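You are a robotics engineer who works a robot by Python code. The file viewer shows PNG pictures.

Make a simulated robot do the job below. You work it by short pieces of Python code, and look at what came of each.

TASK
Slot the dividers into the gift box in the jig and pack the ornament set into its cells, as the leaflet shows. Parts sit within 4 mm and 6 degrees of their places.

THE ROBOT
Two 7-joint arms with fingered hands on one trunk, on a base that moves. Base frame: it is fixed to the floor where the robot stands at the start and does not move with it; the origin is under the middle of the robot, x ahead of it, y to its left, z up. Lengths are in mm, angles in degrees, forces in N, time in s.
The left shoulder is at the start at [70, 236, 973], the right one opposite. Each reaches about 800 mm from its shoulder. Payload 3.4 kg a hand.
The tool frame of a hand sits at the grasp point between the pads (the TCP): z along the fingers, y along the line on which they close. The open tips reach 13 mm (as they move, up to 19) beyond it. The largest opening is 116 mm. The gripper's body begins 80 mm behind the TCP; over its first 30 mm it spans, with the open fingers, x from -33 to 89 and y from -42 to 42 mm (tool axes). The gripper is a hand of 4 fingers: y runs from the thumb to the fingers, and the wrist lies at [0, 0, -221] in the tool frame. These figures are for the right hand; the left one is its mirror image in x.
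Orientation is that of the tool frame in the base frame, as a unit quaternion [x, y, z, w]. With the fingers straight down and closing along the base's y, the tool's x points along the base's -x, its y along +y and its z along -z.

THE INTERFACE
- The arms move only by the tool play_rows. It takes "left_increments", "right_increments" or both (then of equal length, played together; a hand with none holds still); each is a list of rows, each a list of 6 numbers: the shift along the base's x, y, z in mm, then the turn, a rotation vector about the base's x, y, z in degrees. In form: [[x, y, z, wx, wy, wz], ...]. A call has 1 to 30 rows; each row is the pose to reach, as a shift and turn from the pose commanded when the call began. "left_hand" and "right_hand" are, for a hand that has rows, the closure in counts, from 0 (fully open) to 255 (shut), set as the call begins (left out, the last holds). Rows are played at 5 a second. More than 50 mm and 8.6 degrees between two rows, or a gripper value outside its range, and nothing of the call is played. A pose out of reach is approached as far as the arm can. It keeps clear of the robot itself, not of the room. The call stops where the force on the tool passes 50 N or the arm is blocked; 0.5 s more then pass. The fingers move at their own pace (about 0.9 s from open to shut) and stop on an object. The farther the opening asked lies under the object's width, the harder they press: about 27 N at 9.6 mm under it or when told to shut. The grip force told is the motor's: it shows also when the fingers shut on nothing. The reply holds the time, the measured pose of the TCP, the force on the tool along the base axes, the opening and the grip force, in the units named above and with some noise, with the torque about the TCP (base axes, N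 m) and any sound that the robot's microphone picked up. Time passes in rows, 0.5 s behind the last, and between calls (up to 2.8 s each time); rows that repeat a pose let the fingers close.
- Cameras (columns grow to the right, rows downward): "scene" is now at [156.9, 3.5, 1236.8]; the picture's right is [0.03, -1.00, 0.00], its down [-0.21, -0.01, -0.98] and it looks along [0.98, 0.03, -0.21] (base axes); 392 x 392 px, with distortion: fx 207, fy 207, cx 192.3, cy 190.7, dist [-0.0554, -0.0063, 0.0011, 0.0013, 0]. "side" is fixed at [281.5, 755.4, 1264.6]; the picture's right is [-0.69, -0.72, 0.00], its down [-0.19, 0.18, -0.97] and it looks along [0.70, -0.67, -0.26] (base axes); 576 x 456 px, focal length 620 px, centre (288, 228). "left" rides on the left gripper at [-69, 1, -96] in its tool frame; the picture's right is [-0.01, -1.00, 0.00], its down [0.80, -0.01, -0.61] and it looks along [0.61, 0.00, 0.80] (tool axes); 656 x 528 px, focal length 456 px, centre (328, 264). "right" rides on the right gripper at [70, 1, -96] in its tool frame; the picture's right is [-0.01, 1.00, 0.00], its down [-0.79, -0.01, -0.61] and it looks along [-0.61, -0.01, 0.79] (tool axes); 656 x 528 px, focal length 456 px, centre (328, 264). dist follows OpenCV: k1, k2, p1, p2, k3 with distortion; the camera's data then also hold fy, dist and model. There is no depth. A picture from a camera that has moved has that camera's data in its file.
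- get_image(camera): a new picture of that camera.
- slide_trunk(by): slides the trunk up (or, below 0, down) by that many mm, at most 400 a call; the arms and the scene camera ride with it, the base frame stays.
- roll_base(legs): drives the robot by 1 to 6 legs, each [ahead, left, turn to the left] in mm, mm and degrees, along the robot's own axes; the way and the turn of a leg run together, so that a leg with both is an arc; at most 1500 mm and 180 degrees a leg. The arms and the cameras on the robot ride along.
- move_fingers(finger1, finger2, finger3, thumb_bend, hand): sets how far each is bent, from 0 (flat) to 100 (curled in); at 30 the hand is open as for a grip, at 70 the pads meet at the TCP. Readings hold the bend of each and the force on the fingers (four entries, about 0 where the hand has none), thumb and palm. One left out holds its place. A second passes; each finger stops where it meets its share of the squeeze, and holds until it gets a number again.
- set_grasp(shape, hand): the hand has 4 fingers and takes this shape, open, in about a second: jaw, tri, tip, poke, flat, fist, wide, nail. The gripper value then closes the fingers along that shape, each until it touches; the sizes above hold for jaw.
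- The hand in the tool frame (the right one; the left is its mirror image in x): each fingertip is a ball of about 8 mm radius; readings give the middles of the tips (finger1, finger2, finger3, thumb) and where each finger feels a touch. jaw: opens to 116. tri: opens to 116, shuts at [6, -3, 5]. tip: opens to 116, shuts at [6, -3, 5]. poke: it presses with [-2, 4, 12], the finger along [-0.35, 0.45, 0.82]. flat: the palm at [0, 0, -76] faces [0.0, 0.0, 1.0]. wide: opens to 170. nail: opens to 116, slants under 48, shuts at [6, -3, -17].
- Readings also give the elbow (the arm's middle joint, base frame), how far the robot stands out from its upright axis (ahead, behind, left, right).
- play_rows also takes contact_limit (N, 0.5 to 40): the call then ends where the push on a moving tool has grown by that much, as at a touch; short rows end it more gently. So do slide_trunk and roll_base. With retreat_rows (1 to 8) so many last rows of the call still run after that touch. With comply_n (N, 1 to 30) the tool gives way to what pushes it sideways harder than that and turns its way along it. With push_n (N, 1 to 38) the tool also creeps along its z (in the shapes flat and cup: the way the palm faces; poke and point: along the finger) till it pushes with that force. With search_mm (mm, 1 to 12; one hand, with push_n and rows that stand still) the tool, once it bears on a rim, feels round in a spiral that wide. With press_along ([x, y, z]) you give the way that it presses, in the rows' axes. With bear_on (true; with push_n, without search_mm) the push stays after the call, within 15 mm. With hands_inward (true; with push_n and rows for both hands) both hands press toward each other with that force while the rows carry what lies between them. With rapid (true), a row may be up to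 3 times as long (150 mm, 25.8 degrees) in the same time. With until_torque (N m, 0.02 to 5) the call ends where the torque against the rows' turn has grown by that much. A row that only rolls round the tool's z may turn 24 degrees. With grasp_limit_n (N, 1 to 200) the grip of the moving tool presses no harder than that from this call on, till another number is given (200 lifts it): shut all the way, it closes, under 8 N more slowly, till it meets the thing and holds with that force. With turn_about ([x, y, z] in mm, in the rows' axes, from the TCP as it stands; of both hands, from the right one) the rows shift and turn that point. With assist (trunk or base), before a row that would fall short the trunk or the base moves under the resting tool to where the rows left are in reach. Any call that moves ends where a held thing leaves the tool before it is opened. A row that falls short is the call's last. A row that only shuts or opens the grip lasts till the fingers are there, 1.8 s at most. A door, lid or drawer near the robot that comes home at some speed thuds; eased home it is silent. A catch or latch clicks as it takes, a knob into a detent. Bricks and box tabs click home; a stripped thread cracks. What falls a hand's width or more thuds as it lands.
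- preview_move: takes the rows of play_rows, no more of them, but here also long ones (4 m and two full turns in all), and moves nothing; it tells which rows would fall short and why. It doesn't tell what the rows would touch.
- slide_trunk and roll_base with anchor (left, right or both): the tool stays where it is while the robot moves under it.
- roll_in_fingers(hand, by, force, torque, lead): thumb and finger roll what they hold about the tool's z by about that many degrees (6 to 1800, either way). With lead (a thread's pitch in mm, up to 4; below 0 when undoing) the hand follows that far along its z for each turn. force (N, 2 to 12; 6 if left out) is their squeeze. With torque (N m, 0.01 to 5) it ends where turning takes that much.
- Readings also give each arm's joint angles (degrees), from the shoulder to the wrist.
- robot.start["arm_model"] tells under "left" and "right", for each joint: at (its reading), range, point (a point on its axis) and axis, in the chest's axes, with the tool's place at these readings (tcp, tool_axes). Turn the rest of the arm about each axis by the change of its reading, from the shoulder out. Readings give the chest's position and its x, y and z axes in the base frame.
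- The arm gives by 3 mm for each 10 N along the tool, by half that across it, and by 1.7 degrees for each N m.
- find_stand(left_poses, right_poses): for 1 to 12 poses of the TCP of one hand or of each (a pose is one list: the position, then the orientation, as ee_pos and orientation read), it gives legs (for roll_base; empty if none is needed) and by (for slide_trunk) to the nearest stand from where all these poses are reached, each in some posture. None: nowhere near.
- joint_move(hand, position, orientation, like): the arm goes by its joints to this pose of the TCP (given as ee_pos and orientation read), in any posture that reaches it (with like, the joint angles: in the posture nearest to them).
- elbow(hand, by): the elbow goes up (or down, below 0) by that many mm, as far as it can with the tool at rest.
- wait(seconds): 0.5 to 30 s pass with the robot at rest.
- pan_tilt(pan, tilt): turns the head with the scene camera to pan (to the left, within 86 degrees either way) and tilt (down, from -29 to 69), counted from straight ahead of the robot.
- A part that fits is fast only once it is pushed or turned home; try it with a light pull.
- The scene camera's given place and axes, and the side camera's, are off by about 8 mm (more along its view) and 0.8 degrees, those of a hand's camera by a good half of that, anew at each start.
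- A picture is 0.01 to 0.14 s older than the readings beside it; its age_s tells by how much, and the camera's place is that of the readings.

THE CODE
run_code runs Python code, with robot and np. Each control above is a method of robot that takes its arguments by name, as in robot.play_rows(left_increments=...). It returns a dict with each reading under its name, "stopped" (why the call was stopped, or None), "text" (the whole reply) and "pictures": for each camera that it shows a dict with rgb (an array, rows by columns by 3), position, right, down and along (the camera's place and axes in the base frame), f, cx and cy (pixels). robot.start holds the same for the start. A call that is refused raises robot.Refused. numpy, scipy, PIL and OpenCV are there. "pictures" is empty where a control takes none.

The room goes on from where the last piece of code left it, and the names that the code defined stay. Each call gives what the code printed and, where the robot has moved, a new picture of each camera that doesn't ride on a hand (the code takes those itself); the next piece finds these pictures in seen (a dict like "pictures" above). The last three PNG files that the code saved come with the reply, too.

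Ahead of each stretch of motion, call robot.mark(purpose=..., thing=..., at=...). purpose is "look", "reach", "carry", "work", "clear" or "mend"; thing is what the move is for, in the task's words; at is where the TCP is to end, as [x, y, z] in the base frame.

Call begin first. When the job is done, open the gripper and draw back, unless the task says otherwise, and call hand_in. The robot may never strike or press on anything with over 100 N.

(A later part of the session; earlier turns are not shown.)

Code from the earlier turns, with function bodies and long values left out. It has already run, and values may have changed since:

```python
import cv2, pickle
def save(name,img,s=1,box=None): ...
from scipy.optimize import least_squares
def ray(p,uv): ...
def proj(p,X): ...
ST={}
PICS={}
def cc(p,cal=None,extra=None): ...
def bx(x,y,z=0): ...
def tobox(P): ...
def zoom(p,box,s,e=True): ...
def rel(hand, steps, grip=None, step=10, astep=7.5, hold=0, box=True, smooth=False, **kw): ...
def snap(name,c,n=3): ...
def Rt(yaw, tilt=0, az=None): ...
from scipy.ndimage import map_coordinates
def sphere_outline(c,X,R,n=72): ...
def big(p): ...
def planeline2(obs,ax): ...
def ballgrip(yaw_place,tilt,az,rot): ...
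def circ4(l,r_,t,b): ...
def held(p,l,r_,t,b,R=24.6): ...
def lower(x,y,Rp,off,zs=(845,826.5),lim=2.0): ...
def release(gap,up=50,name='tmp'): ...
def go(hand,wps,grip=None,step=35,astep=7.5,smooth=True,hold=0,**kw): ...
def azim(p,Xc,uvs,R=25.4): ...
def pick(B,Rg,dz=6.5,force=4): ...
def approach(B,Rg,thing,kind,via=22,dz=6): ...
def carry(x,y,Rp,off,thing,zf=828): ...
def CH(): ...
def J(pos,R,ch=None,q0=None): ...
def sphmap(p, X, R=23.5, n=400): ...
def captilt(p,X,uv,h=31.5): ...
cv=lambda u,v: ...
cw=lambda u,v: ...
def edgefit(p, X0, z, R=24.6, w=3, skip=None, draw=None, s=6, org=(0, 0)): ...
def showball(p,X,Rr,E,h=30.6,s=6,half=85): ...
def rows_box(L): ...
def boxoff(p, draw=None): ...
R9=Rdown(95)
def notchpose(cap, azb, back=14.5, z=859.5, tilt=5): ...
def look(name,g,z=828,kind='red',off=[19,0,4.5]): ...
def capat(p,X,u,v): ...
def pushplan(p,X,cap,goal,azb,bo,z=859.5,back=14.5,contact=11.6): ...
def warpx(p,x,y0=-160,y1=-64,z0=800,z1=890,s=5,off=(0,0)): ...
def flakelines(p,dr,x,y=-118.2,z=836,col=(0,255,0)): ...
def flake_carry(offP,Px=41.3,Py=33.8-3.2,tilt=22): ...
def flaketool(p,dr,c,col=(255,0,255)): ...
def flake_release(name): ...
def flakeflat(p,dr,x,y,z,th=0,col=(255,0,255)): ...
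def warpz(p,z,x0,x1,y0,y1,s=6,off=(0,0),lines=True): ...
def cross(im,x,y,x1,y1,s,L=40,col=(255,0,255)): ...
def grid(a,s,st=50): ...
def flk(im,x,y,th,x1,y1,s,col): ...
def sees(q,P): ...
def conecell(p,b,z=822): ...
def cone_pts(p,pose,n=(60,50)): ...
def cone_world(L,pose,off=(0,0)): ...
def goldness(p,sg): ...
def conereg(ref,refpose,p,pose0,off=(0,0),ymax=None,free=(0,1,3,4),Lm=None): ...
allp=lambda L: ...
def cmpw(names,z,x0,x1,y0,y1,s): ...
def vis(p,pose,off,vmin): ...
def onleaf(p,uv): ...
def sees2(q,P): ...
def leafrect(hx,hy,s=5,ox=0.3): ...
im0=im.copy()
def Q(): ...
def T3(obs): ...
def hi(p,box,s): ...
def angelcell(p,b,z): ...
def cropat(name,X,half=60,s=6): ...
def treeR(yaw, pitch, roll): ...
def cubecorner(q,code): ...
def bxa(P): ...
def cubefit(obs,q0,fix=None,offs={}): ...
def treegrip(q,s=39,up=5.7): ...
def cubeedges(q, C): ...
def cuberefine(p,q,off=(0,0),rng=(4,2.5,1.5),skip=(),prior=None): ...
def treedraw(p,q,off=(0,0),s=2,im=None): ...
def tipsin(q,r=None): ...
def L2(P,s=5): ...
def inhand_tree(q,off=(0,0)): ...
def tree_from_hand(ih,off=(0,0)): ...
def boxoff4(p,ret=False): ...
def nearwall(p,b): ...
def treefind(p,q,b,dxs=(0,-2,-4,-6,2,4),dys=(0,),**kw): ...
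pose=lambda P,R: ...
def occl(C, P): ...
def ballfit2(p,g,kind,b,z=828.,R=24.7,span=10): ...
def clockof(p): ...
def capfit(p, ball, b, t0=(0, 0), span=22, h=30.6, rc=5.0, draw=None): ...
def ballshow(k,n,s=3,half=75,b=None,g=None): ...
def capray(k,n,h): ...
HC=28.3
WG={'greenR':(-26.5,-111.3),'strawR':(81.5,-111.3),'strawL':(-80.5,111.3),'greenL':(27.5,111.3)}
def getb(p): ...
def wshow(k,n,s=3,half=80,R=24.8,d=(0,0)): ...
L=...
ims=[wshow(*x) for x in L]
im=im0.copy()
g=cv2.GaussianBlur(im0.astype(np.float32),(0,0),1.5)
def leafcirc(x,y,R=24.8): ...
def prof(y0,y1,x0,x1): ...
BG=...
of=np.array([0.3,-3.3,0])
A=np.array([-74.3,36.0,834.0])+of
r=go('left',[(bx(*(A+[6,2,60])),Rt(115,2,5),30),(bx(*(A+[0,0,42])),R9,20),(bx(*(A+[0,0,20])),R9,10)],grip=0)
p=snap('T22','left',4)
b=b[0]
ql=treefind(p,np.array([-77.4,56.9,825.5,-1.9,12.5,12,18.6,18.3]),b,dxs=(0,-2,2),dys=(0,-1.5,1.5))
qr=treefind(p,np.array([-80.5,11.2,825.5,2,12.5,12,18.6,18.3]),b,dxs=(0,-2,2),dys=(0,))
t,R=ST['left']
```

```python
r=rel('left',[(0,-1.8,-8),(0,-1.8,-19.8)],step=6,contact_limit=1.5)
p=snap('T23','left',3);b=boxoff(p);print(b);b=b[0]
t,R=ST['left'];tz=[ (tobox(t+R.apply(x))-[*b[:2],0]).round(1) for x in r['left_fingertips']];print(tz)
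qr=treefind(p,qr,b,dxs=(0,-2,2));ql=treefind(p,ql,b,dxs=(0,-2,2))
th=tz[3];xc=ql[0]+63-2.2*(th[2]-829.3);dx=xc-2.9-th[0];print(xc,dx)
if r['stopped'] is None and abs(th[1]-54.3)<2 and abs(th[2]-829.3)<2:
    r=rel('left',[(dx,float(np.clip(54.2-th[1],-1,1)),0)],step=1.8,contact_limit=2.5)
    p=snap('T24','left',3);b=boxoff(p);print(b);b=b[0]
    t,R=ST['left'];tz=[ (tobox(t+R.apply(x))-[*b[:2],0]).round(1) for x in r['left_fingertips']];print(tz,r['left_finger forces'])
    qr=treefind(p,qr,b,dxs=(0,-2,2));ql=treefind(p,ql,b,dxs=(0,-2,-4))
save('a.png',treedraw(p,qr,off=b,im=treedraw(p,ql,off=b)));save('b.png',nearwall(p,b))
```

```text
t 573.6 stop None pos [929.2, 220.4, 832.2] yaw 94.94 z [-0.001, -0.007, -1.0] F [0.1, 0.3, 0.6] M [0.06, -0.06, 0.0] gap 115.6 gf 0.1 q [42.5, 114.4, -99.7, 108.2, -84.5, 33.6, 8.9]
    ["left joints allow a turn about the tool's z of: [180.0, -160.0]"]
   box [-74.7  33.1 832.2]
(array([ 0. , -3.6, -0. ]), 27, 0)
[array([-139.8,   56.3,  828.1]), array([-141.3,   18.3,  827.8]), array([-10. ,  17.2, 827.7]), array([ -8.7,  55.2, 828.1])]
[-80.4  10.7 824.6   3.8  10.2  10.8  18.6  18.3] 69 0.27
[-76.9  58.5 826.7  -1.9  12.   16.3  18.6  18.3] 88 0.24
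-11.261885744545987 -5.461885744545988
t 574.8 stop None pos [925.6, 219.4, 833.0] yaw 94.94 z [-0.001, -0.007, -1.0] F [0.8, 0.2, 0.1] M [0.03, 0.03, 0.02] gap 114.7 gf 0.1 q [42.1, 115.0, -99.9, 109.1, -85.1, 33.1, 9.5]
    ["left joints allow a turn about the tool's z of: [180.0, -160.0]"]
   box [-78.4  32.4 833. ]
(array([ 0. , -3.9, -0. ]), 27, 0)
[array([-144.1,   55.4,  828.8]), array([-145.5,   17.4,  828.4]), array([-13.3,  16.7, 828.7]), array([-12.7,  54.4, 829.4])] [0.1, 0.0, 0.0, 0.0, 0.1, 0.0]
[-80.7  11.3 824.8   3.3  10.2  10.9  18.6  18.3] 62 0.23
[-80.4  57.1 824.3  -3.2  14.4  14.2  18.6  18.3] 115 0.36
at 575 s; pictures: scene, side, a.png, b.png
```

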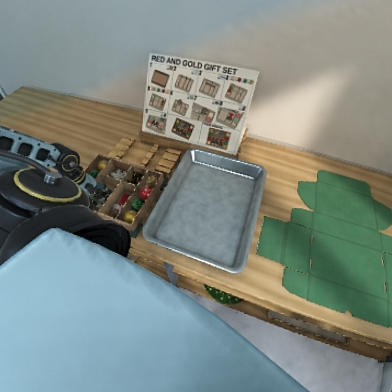

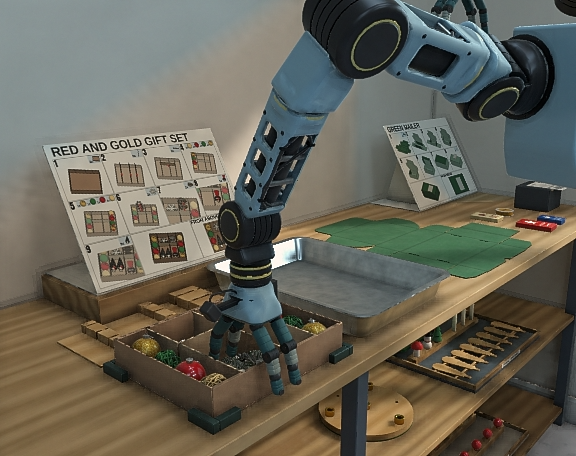

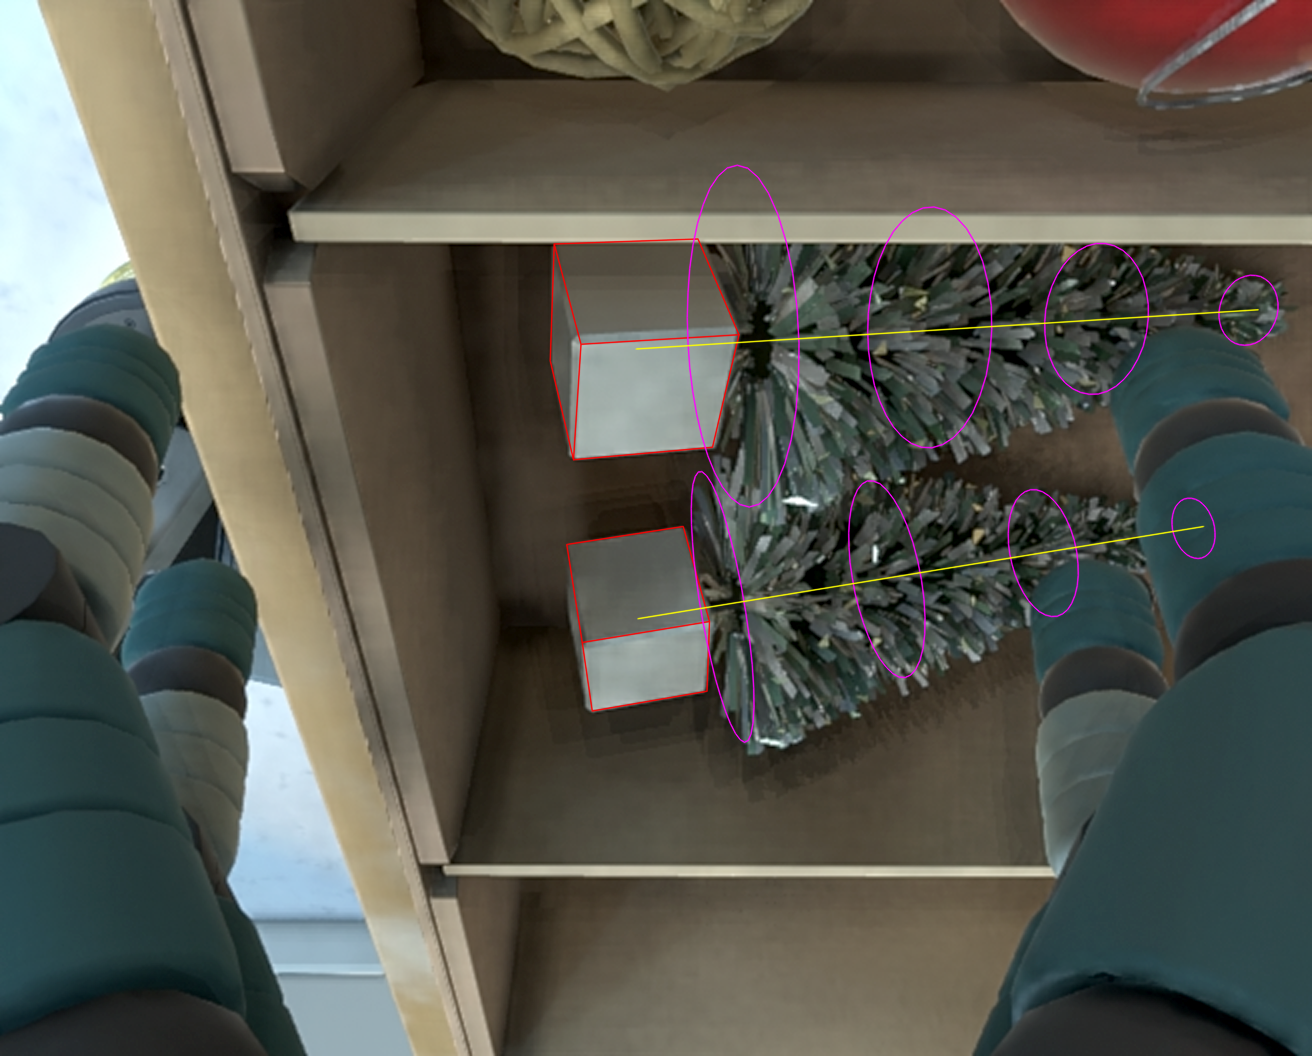

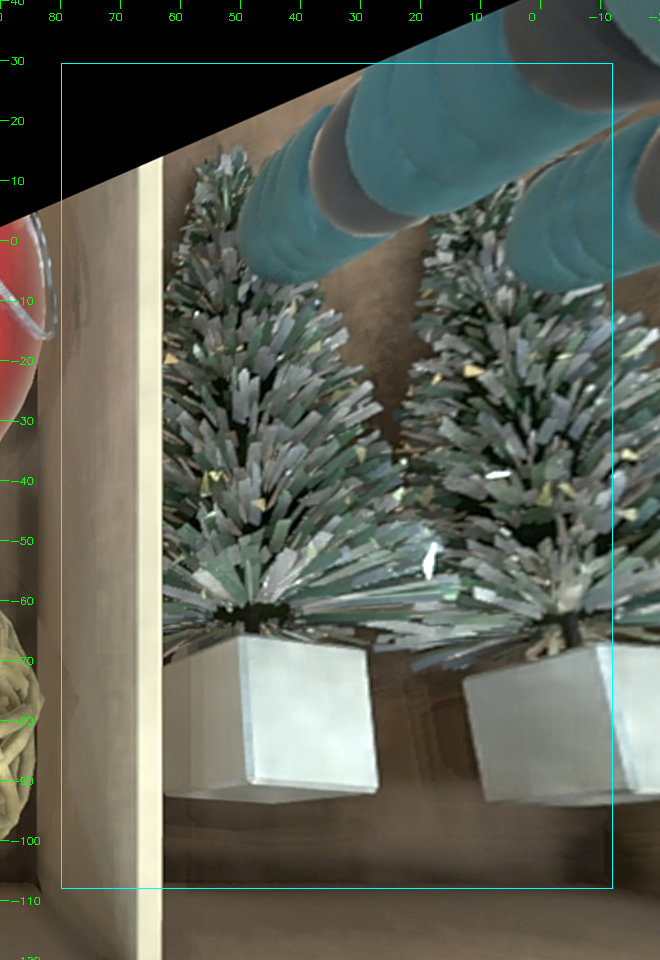

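```python
robot.mark(purpose='clear',thing='tree',at=bx(-65,34,885).tolist())
r=rel('left',[(2,0,4),(3,0,14),(3,0,30),(10,3,52)],step=20)
p=snap('T25','left',4)
def capof(ball,t):return np.array(ball[:2])+HC*np.sin(np.radians(t))
cap=capof((83.4,106.4),np.array([9.3,-12.4]))+[1.2,-2.8]
P,Rn,d=notchpose(cap,124,back=12.5,z=869,tilt=6);print(tobox(P),J(P,Rn))
robot.mark(purpose='mend',thing='gold bauble',at=(P-[0,0,9.5]).tolist())
r=go('left',[(bx(30,75,895),Rt(115,3,-51),35),(P+[0,0,12],Rn,25),(P,Rn,8)],grip=254)
def notchat(b):
    tp=np.array(ST['r']['left_fingertips']);t,R=ST['left'];return tobox(t+R.apply((tp[1]+tp[2])/2))-[*b[:2],0]
def bmeas(k,n,b=None,t0=(0,0),span=21,g=None,s=4,half=120):
    p=PICS[k];bo=boxoff(p)
    if b is None:b=getb(p)
    f_=ballfit2(p,BG[n][0] if g is None else g,BG[n][1],b,span=7);t,sc_,rg=capfit(p,f_[0],b,h=HC,t0=t0,span=span)
    X=bx(f_[0][0]+b[0],f_[0][1]+b[1],828);im,o=showball(p,X,24.7,sphere_outline(cc(p),X,f_[0][2],90),s=s,half=half,h=HC)
    cv2.polylines(im,[np.int32((rg-o+.5)*s)],True,(255,0,255),1)
    print(k,n,'b',np.round(b,1),bo and bo[1:],'pos',f_[0].round(1),f_[1],'err',(f_[0][:2]-BG[n][0]).round(1),'tilt',t,round(float(sc_),1),'cap',capof(f_[0],t).round(1),'notch',notchat(b).round(1));return im,f_[0][:2],t,b
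p=snap('B1','left',4);im,ball,tl,b=bmeas('B1','goldL');save('a.png',big(p));save('b.png',im)
```

```text
t 576.0 stop None pos [933.3, 223.3, 883.2] yaw 94.94 z [-0.004, -0.007, -1.0] F [-0.3, 0.0, 0.6] M [0.0, -0.01, 0.01] gap 114.7 gf 0.1 q [43.0, 122.4, -93.3, 113.2, -80.5, 40.8, 5.6]
    ["left joints allow a turn about the tool's z of: [180.0, -170.0]"]
   box [-70.4  35.7 883.2]
[ 85.9 102.4 875.5] (array([ 52.,  91., -83.,  66., -82.,  65.,  29.]), np.float64(0.0))
t 578.4 stop None pos [1083.5, 304.6, 876.9] yaw 129.08 z [-0.068, 0.085, -0.994] F [0.2, 0.4, 0.0] M [0.02, 0.03, -0.03] gap 59.1 gf 0.1 q [42.2, 91.6, -73.6, 67.3, -81.7, 64.5, 29.2]
    ["left joints allow a turn about the tool's z of: [200.0, -140.0]"]
B1 goldL b [ 0.6 -2.9 -0. ] (16, 3) pos [ 83.4 107.6  24.8] (np.float32(4.3103247), np.int64(91)) err [ 1.4 -4.6] tilt [  9.2 -13.2] 6.8 cap [ 87.9 101.2] notch [ 94.9  91.1 870.4]
at 580 s; pictures: scene, side, a.png, b.png
```

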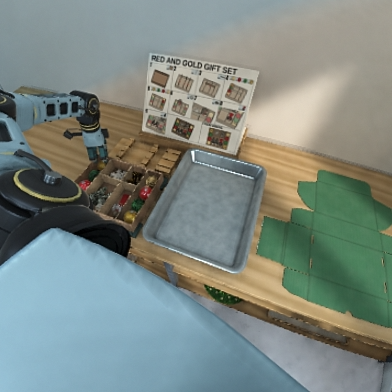

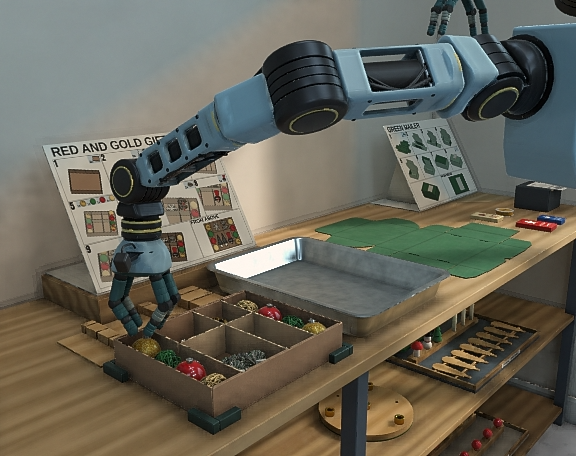

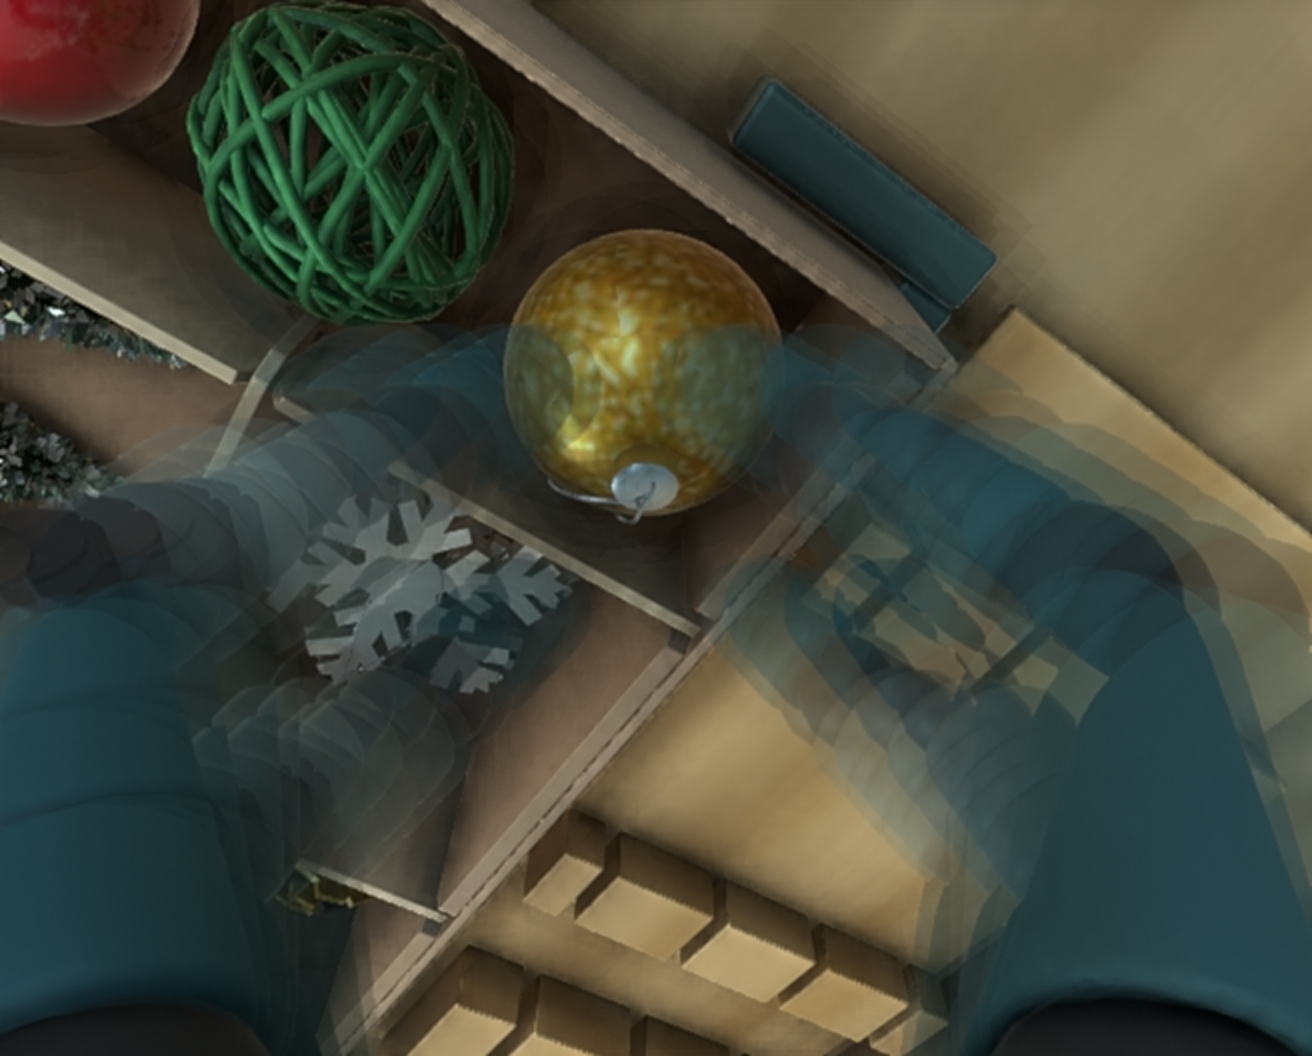

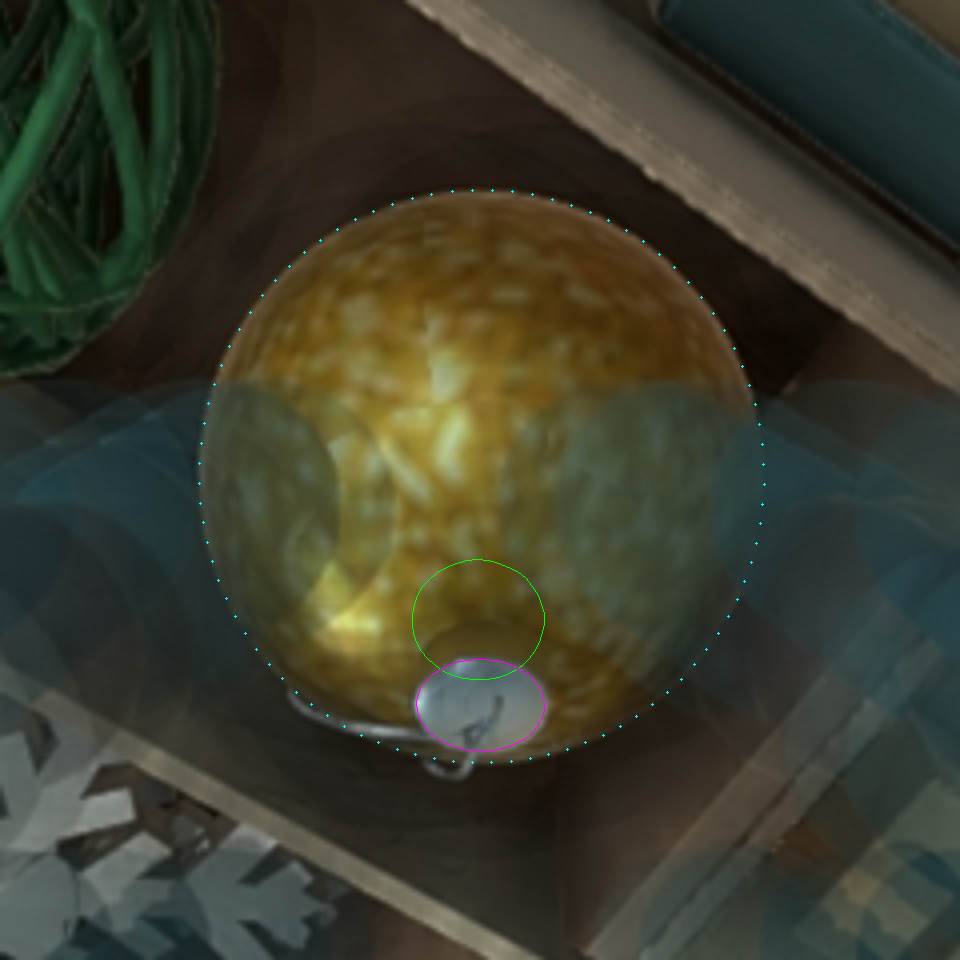

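```python
p=snap('B1b','left',1);p=snap('B1b','left',1);save('c.png',p['rgb'])
r=rel('left',[(0,0,-10.2)],step=3,contact_limit=1.2);print(r['left_fingertips'],r['left_finger forces'],r.get('left_touch'))
p=snap('B2','left',4);im,ball,tl,b=bmeas('B2','goldL',t0=(8,-12),span=9);save('a.png',big(p));save('b.png',im)
```

```text
t 581.3 stop None pos [1083.0, 303.9, 866.3] yaw 129.08 z [-0.068, 0.085, -0.994] F [-0.2, 0.4, -0.1] M [-0.02, -0.03, -0.03] gap 0.3 gf 19.8 q [41.3, 90.5, -74.2, 66.2, -81.3, 63.1, 28.9]
    ["left joints allow a turn about the tool's z of: [200.0, -140.0]"]
   box [ 85.8 102.8 866.3]
[[-19.0, 5.9, 4.3], [18.4, 5.4, 2.8], [19.3, -5.1, 3.0], [-19.2, -2.3, 4.6]] [0.1, 0.0, 0.1, 0.0, 0.1, 0.1] None
B2 goldL b [ 1.  -3.2  0. ] (8, 3) pos [ 83.2 107.5  24.8] (np.float32(3.9878628), np.int64(89)) err [ 1.2 -4.7] tilt [  8.5 -12.2] 5.5 cap [ 87.3 101.5] notch [ 94.3  90.7 861.2]
at 581 s; pictures: scene, side, c.png, a.png, b.png
```

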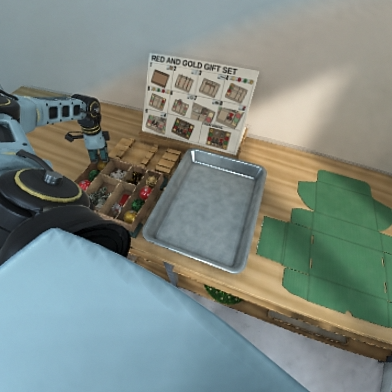

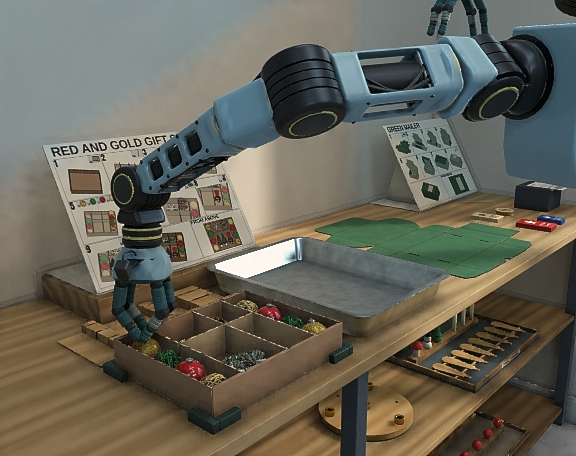

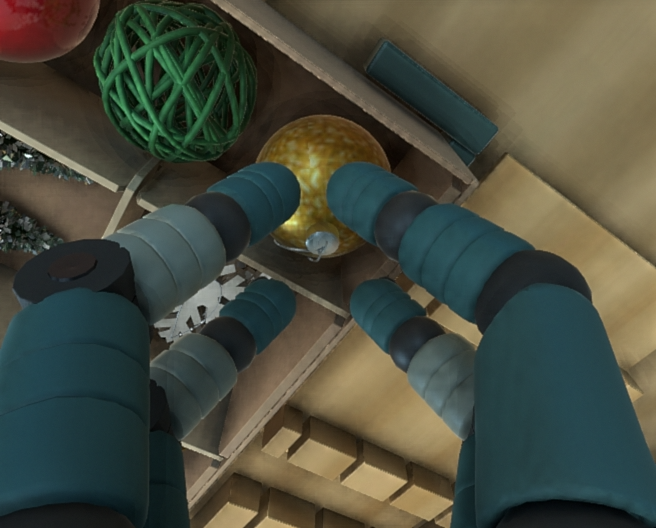

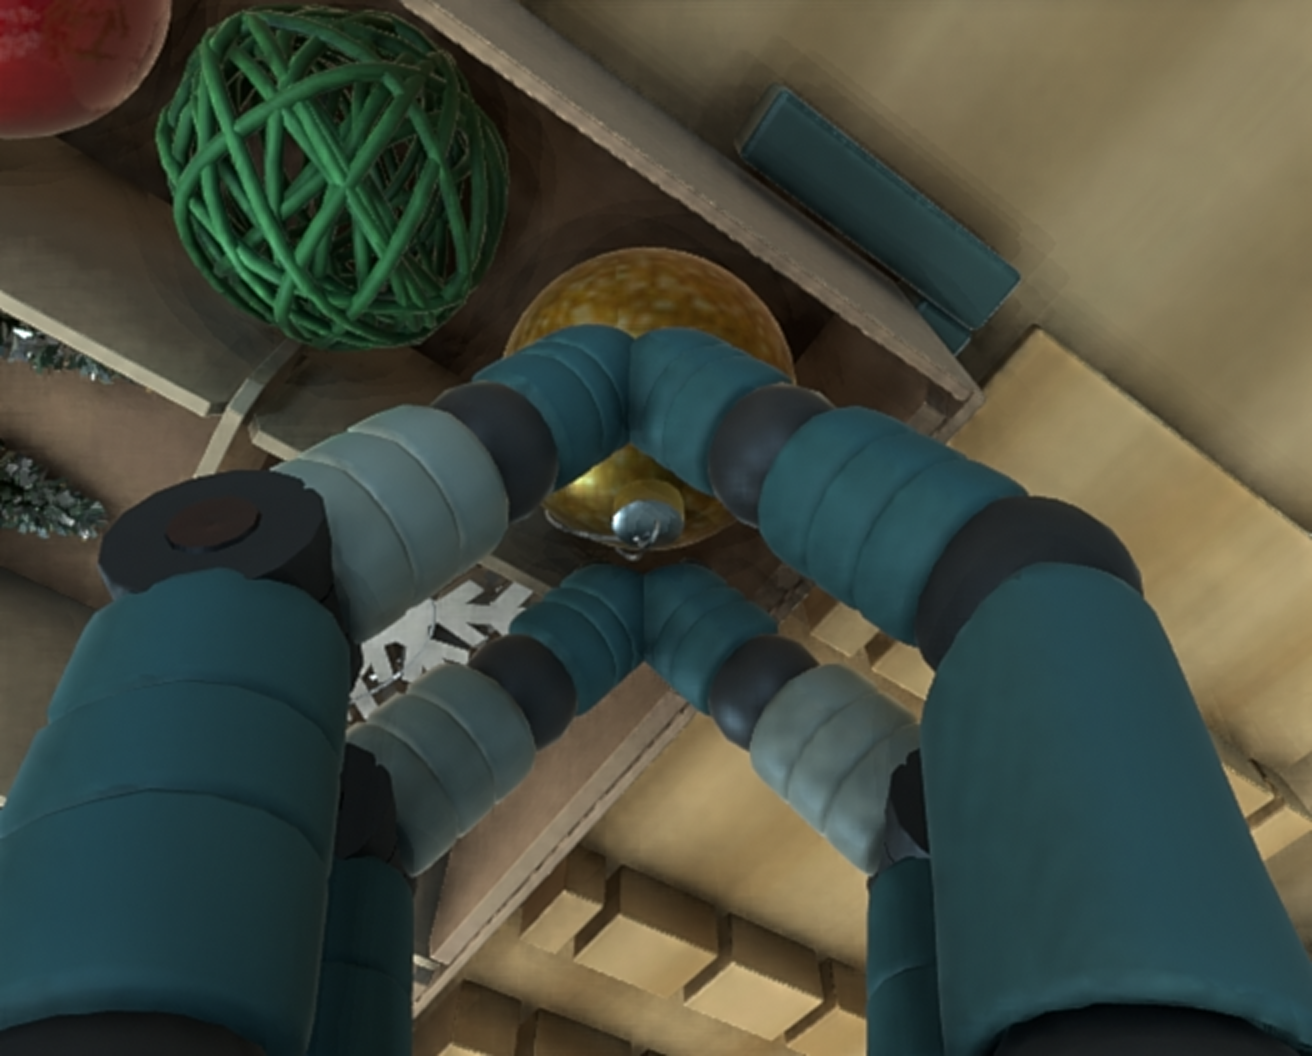

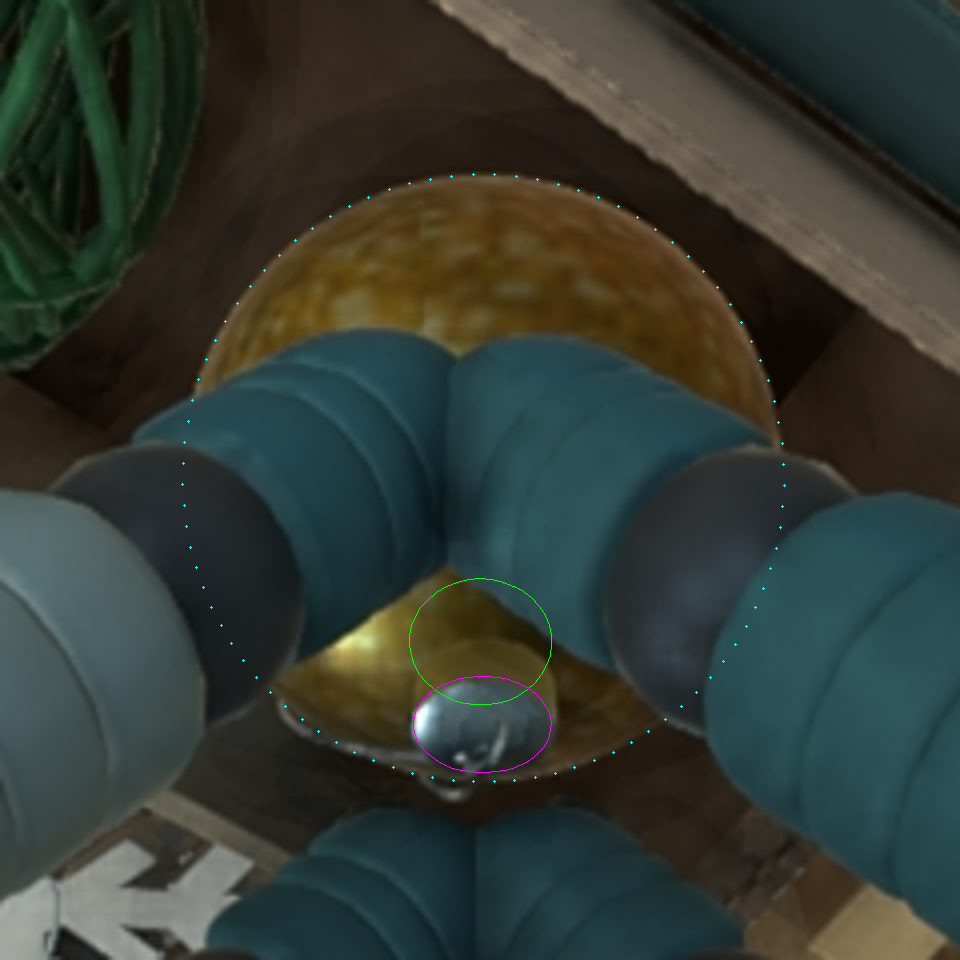

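```python
d=np.array([np.cos(np.radians(122)),np.sin(np.radians(122))])
r=rel('left',[(*(d*1.0),-1.6),(*(d*11.5),-1.6)],step=1.5,contact_limit=1.5);print(r['left_fingertips'],r['left_finger forces'],r.get('left_touch'))
p=snap('B3','left',4);im,ball,tl,b=bmeas('B3','goldL',t0=(4,-5),span=9);save('a.png',big(p));save('b.png',im)
```

```text
t 583.4 stop None pos [1077.0, 312.5, 865.9] yaw 129.08 z [-0.068, 0.085, -0.994] F [0.7, -0.2, 0.1] M [0.02, 0.0, 0.01] gap 0.3 gf 20.1 q [40.7, 91.0, -74.6, 65.2, -79.9, 62.4, 27.1]
    ["left joints allow a turn about the tool's z of: [200.0, -140.0]"]
   box [ 80.6 111.9 865.9]
[[-19.0, 5.9, 4.3], [18.4, 5.4, 2.8], [19.3, -5.1, 3.0], [-19.2, -2.3, 4.6]] [0.0, 0.1, 0.0, 0.1, 0.0, 0.0] None
B3 goldL b [ 1.  -3.4  0. ] (8, 0) pos [ 82.6 115.1  24.3] (np.float32(2.6740441), np.int64(36)) err [0.6 2.9] tilt [  0. -13.] 7.8 cap [ 82.6 108.8] notch [ 89.4  99.5 860.5]
at 583 s; pictures: scene, side, a.png, b.png
```

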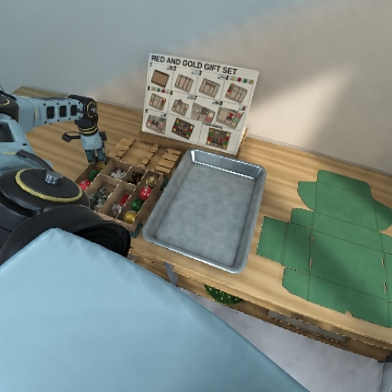

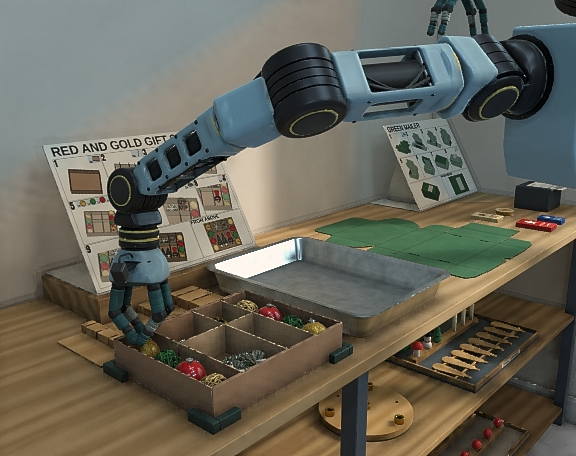

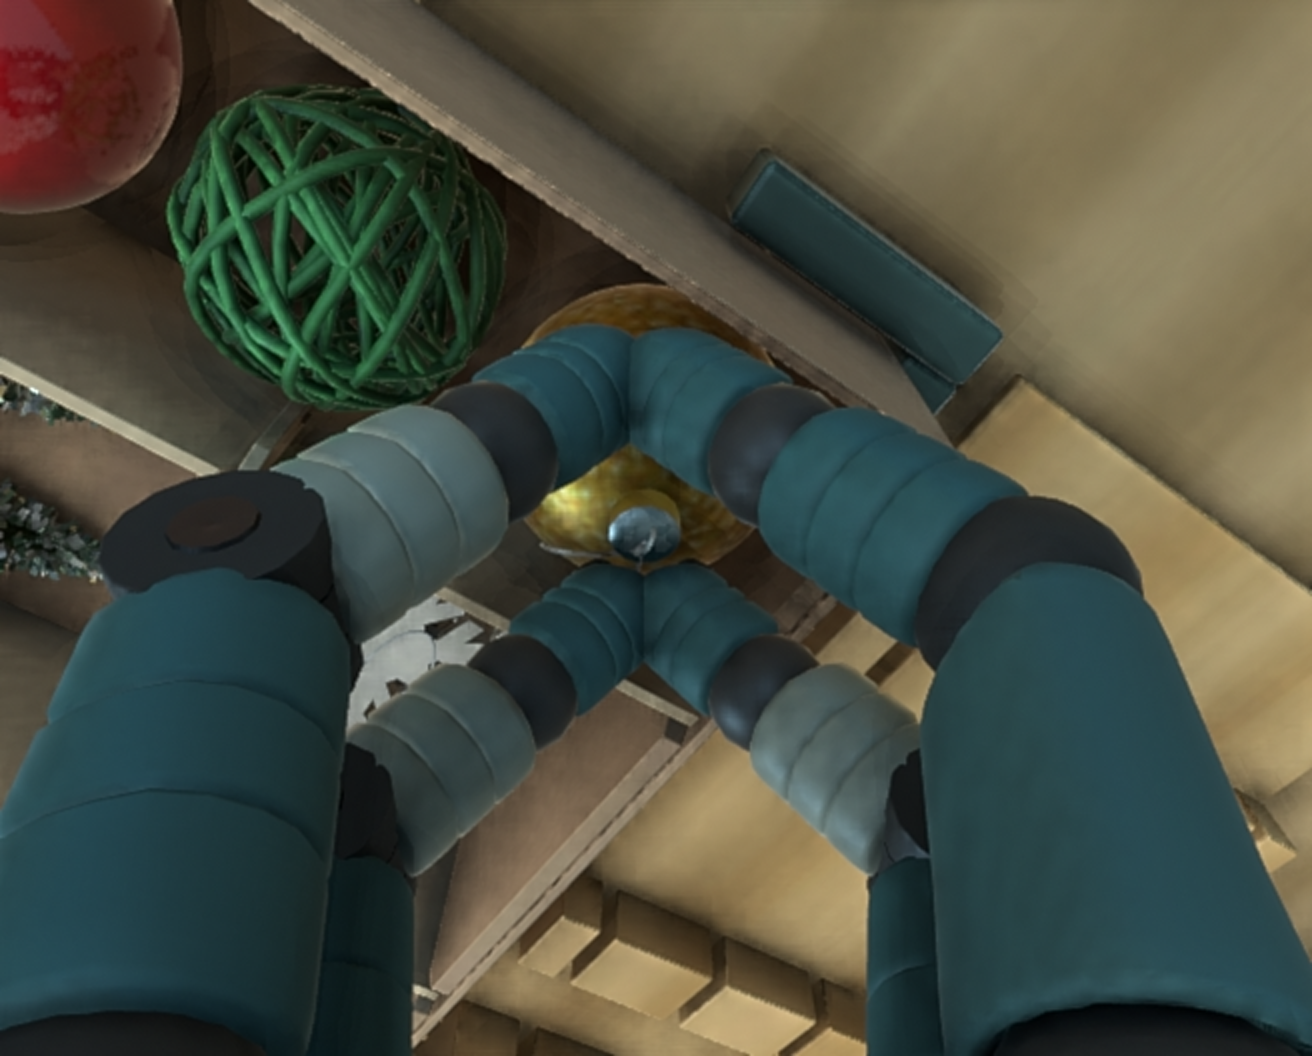

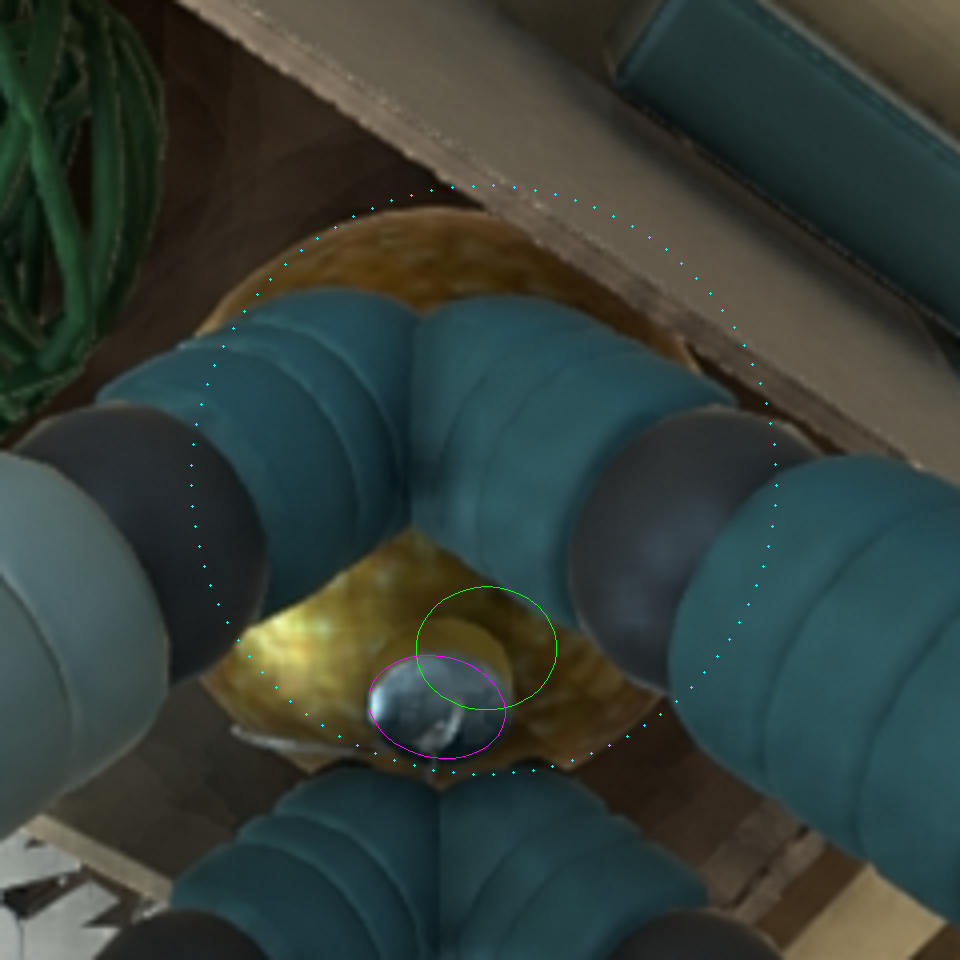

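```python
def ballpts(p,pts,b,g,R=24.8,z=828.):
    c=cc(p);o=np.array(c['position']);D=np.array([ray(c,q)[1] for q in pts])
    s=least_squares(lambda v:np.linalg.norm(np.cross(bx(v[0]+b[0],v[1]+b[1],z)-o,D),axis=1)-R,g,loss='soft_l1',f_scale=.3);return s.x,s.fun.round(1)
p=PICS['B3'];pts=np.array([(645,283),(600,288),(555,312),(532,336),(528,520),(545,540),(750,528),(722,552),(702,561),(768,360),(680,287)])/2-.25
X,f=ballpts(p,pts,b,(81,111));print(X,f);t,sc_,rg=capfit(p,X,b,h=HC,t0=(3,-4),span=7);print(t,sc_,capof(X,t))
```

```text
[ 80.5 111.3] [-0.2 -0.1 -0.3 -0.6 -0.6 -0.4 -0.5 -0.6 -0.9 -0.6 -0.1]
[ 4.2 -5.2] 8.236977 [ 82.6 108.7]
at 583 s; pictures: none, as the robot has not moved
```

```python
r=rel('left',[(-1.1,3.7,0)],step=1.2,contact_limit=1.5)
p=snap('B4','left',4);b=np.array([1.0,-3.2,0]);print(boxoff(p))
t,sc_,rg=capfit(p,np.array([80.1,112.8]),b,h=HC,t0=(3,-1),span=9);cp=capof((80.1,112.8),t);print('cap',cp,'notch',notchat(b))
print('ball by rolling',np.array([80.6,111.1])+(cp-[82.6,108.7])/2.14,'tilt',np.array([3.9,-4.9])+(cp-[82.6,108.7])/2.14*2.31)
save('a.png',big(p))
```

```text
t 585.0 stop stopped in row 4 (left hand): the force on the tool changed by as much as was asked; the commanded pose now lies on the row's line, as far along as the tool got pos [1075.3, 314.9, 865.0] yaw 129.08 z [-0.068, 0.085, -0.994] F [-1.0, -0.3, 0.1] M [-0.01, -0.01, 0.01] gap 0.3 gf 19.8 q [40.5, 90.8, -74.7, 64.4, -79.5, 62.3, 26.3]
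    ["left joints allow a turn about the tool's z of: [190.0, -140.0]", "stopped in row 4 (left hand): the force on the tool changed by as much as was asked; the commanded pose now lies on the row's line, as far along as the tool got"]
   box [ 79.1 114.4 865. ]
(array([ 0. , -3.2,  0. ]), 7, 0)
cap [ 81.6 112.4] notch [ 88.6 102.7 860.1]
ball by rolling [ 80.1 112.8] tilt [ 2.8 -0.9]
at 586 s; pictures: scene, side, a.png
```

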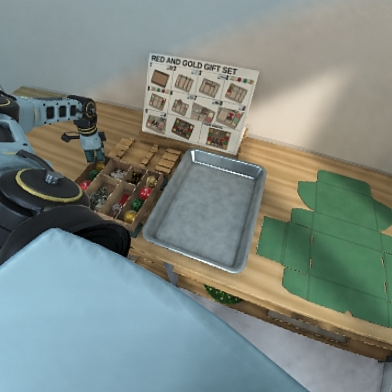

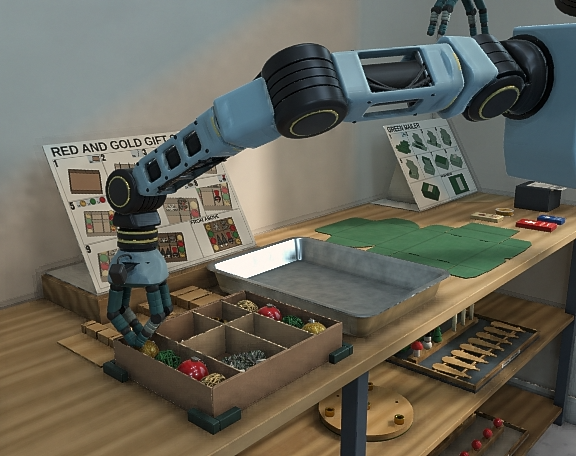

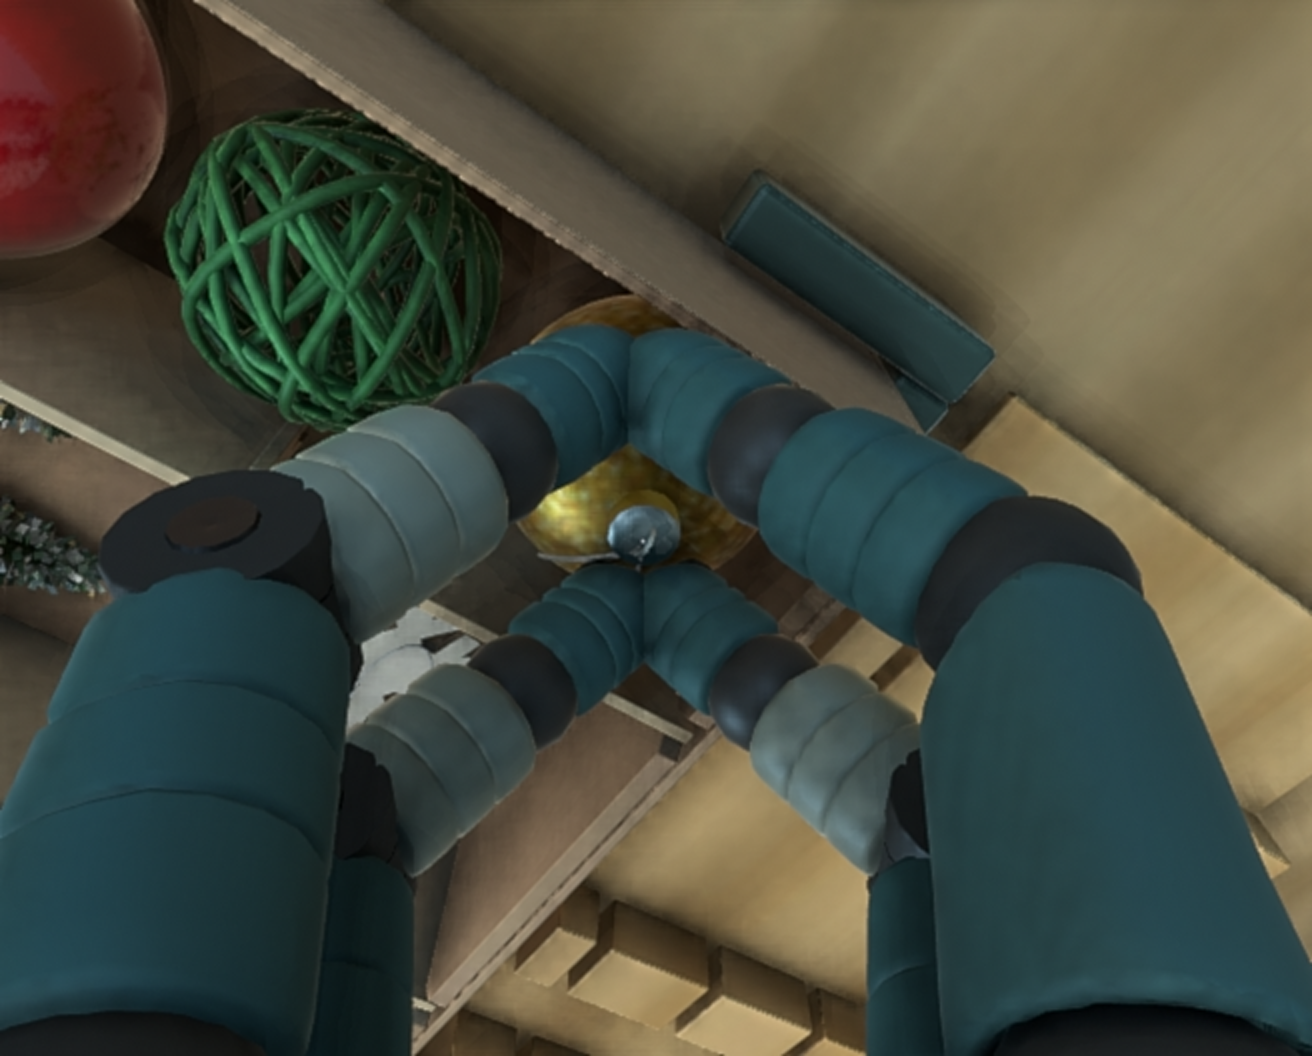

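```python
robot.mark(purpose='clear',thing='gold bauble',at=bx(80,95,888).tolist())
r=rel('left',[(1.1,-1.7,1.5),(2,-3.2,6),(2,-6,14),(1,-18,23)],step=10)
p=snap('B5','left',4);im,ball,tl,b=bmeas('B5','goldL',t0=(2,-1),span=9);save('a.png',big(p));save('b.png',im)
```

```text
t 586.8 stop None pos [1076.7, 297.4, 888.7] yaw 129.08 z [-0.068, 0.085, -0.994] F [0.4, -0.2, 0.2] M [0.0, -0.01, -0.05] gap 0.3 gf 19.9 q [41.5, 94.7, -72.8, 72.2, -81.9, 64.6, 31.4]
    ["left joints allow a turn about the tool's z of: [200.0, -140.0]"]
   box [ 79.   96.9 888.7]
B5 goldL b [ 0.3 -3.2  0. ] (14, 5) pos [ 80.4 112.7  24.7] (np.float32(4.547125), np.int64(65)) err [-1.6  0.5] tilt [-7.2  9.8] 0.9 cap [ 76.8 117.4] notch [ 88.5  84.3 883. ]
at 587 s; pictures: scene, side, a.png, b.png
```

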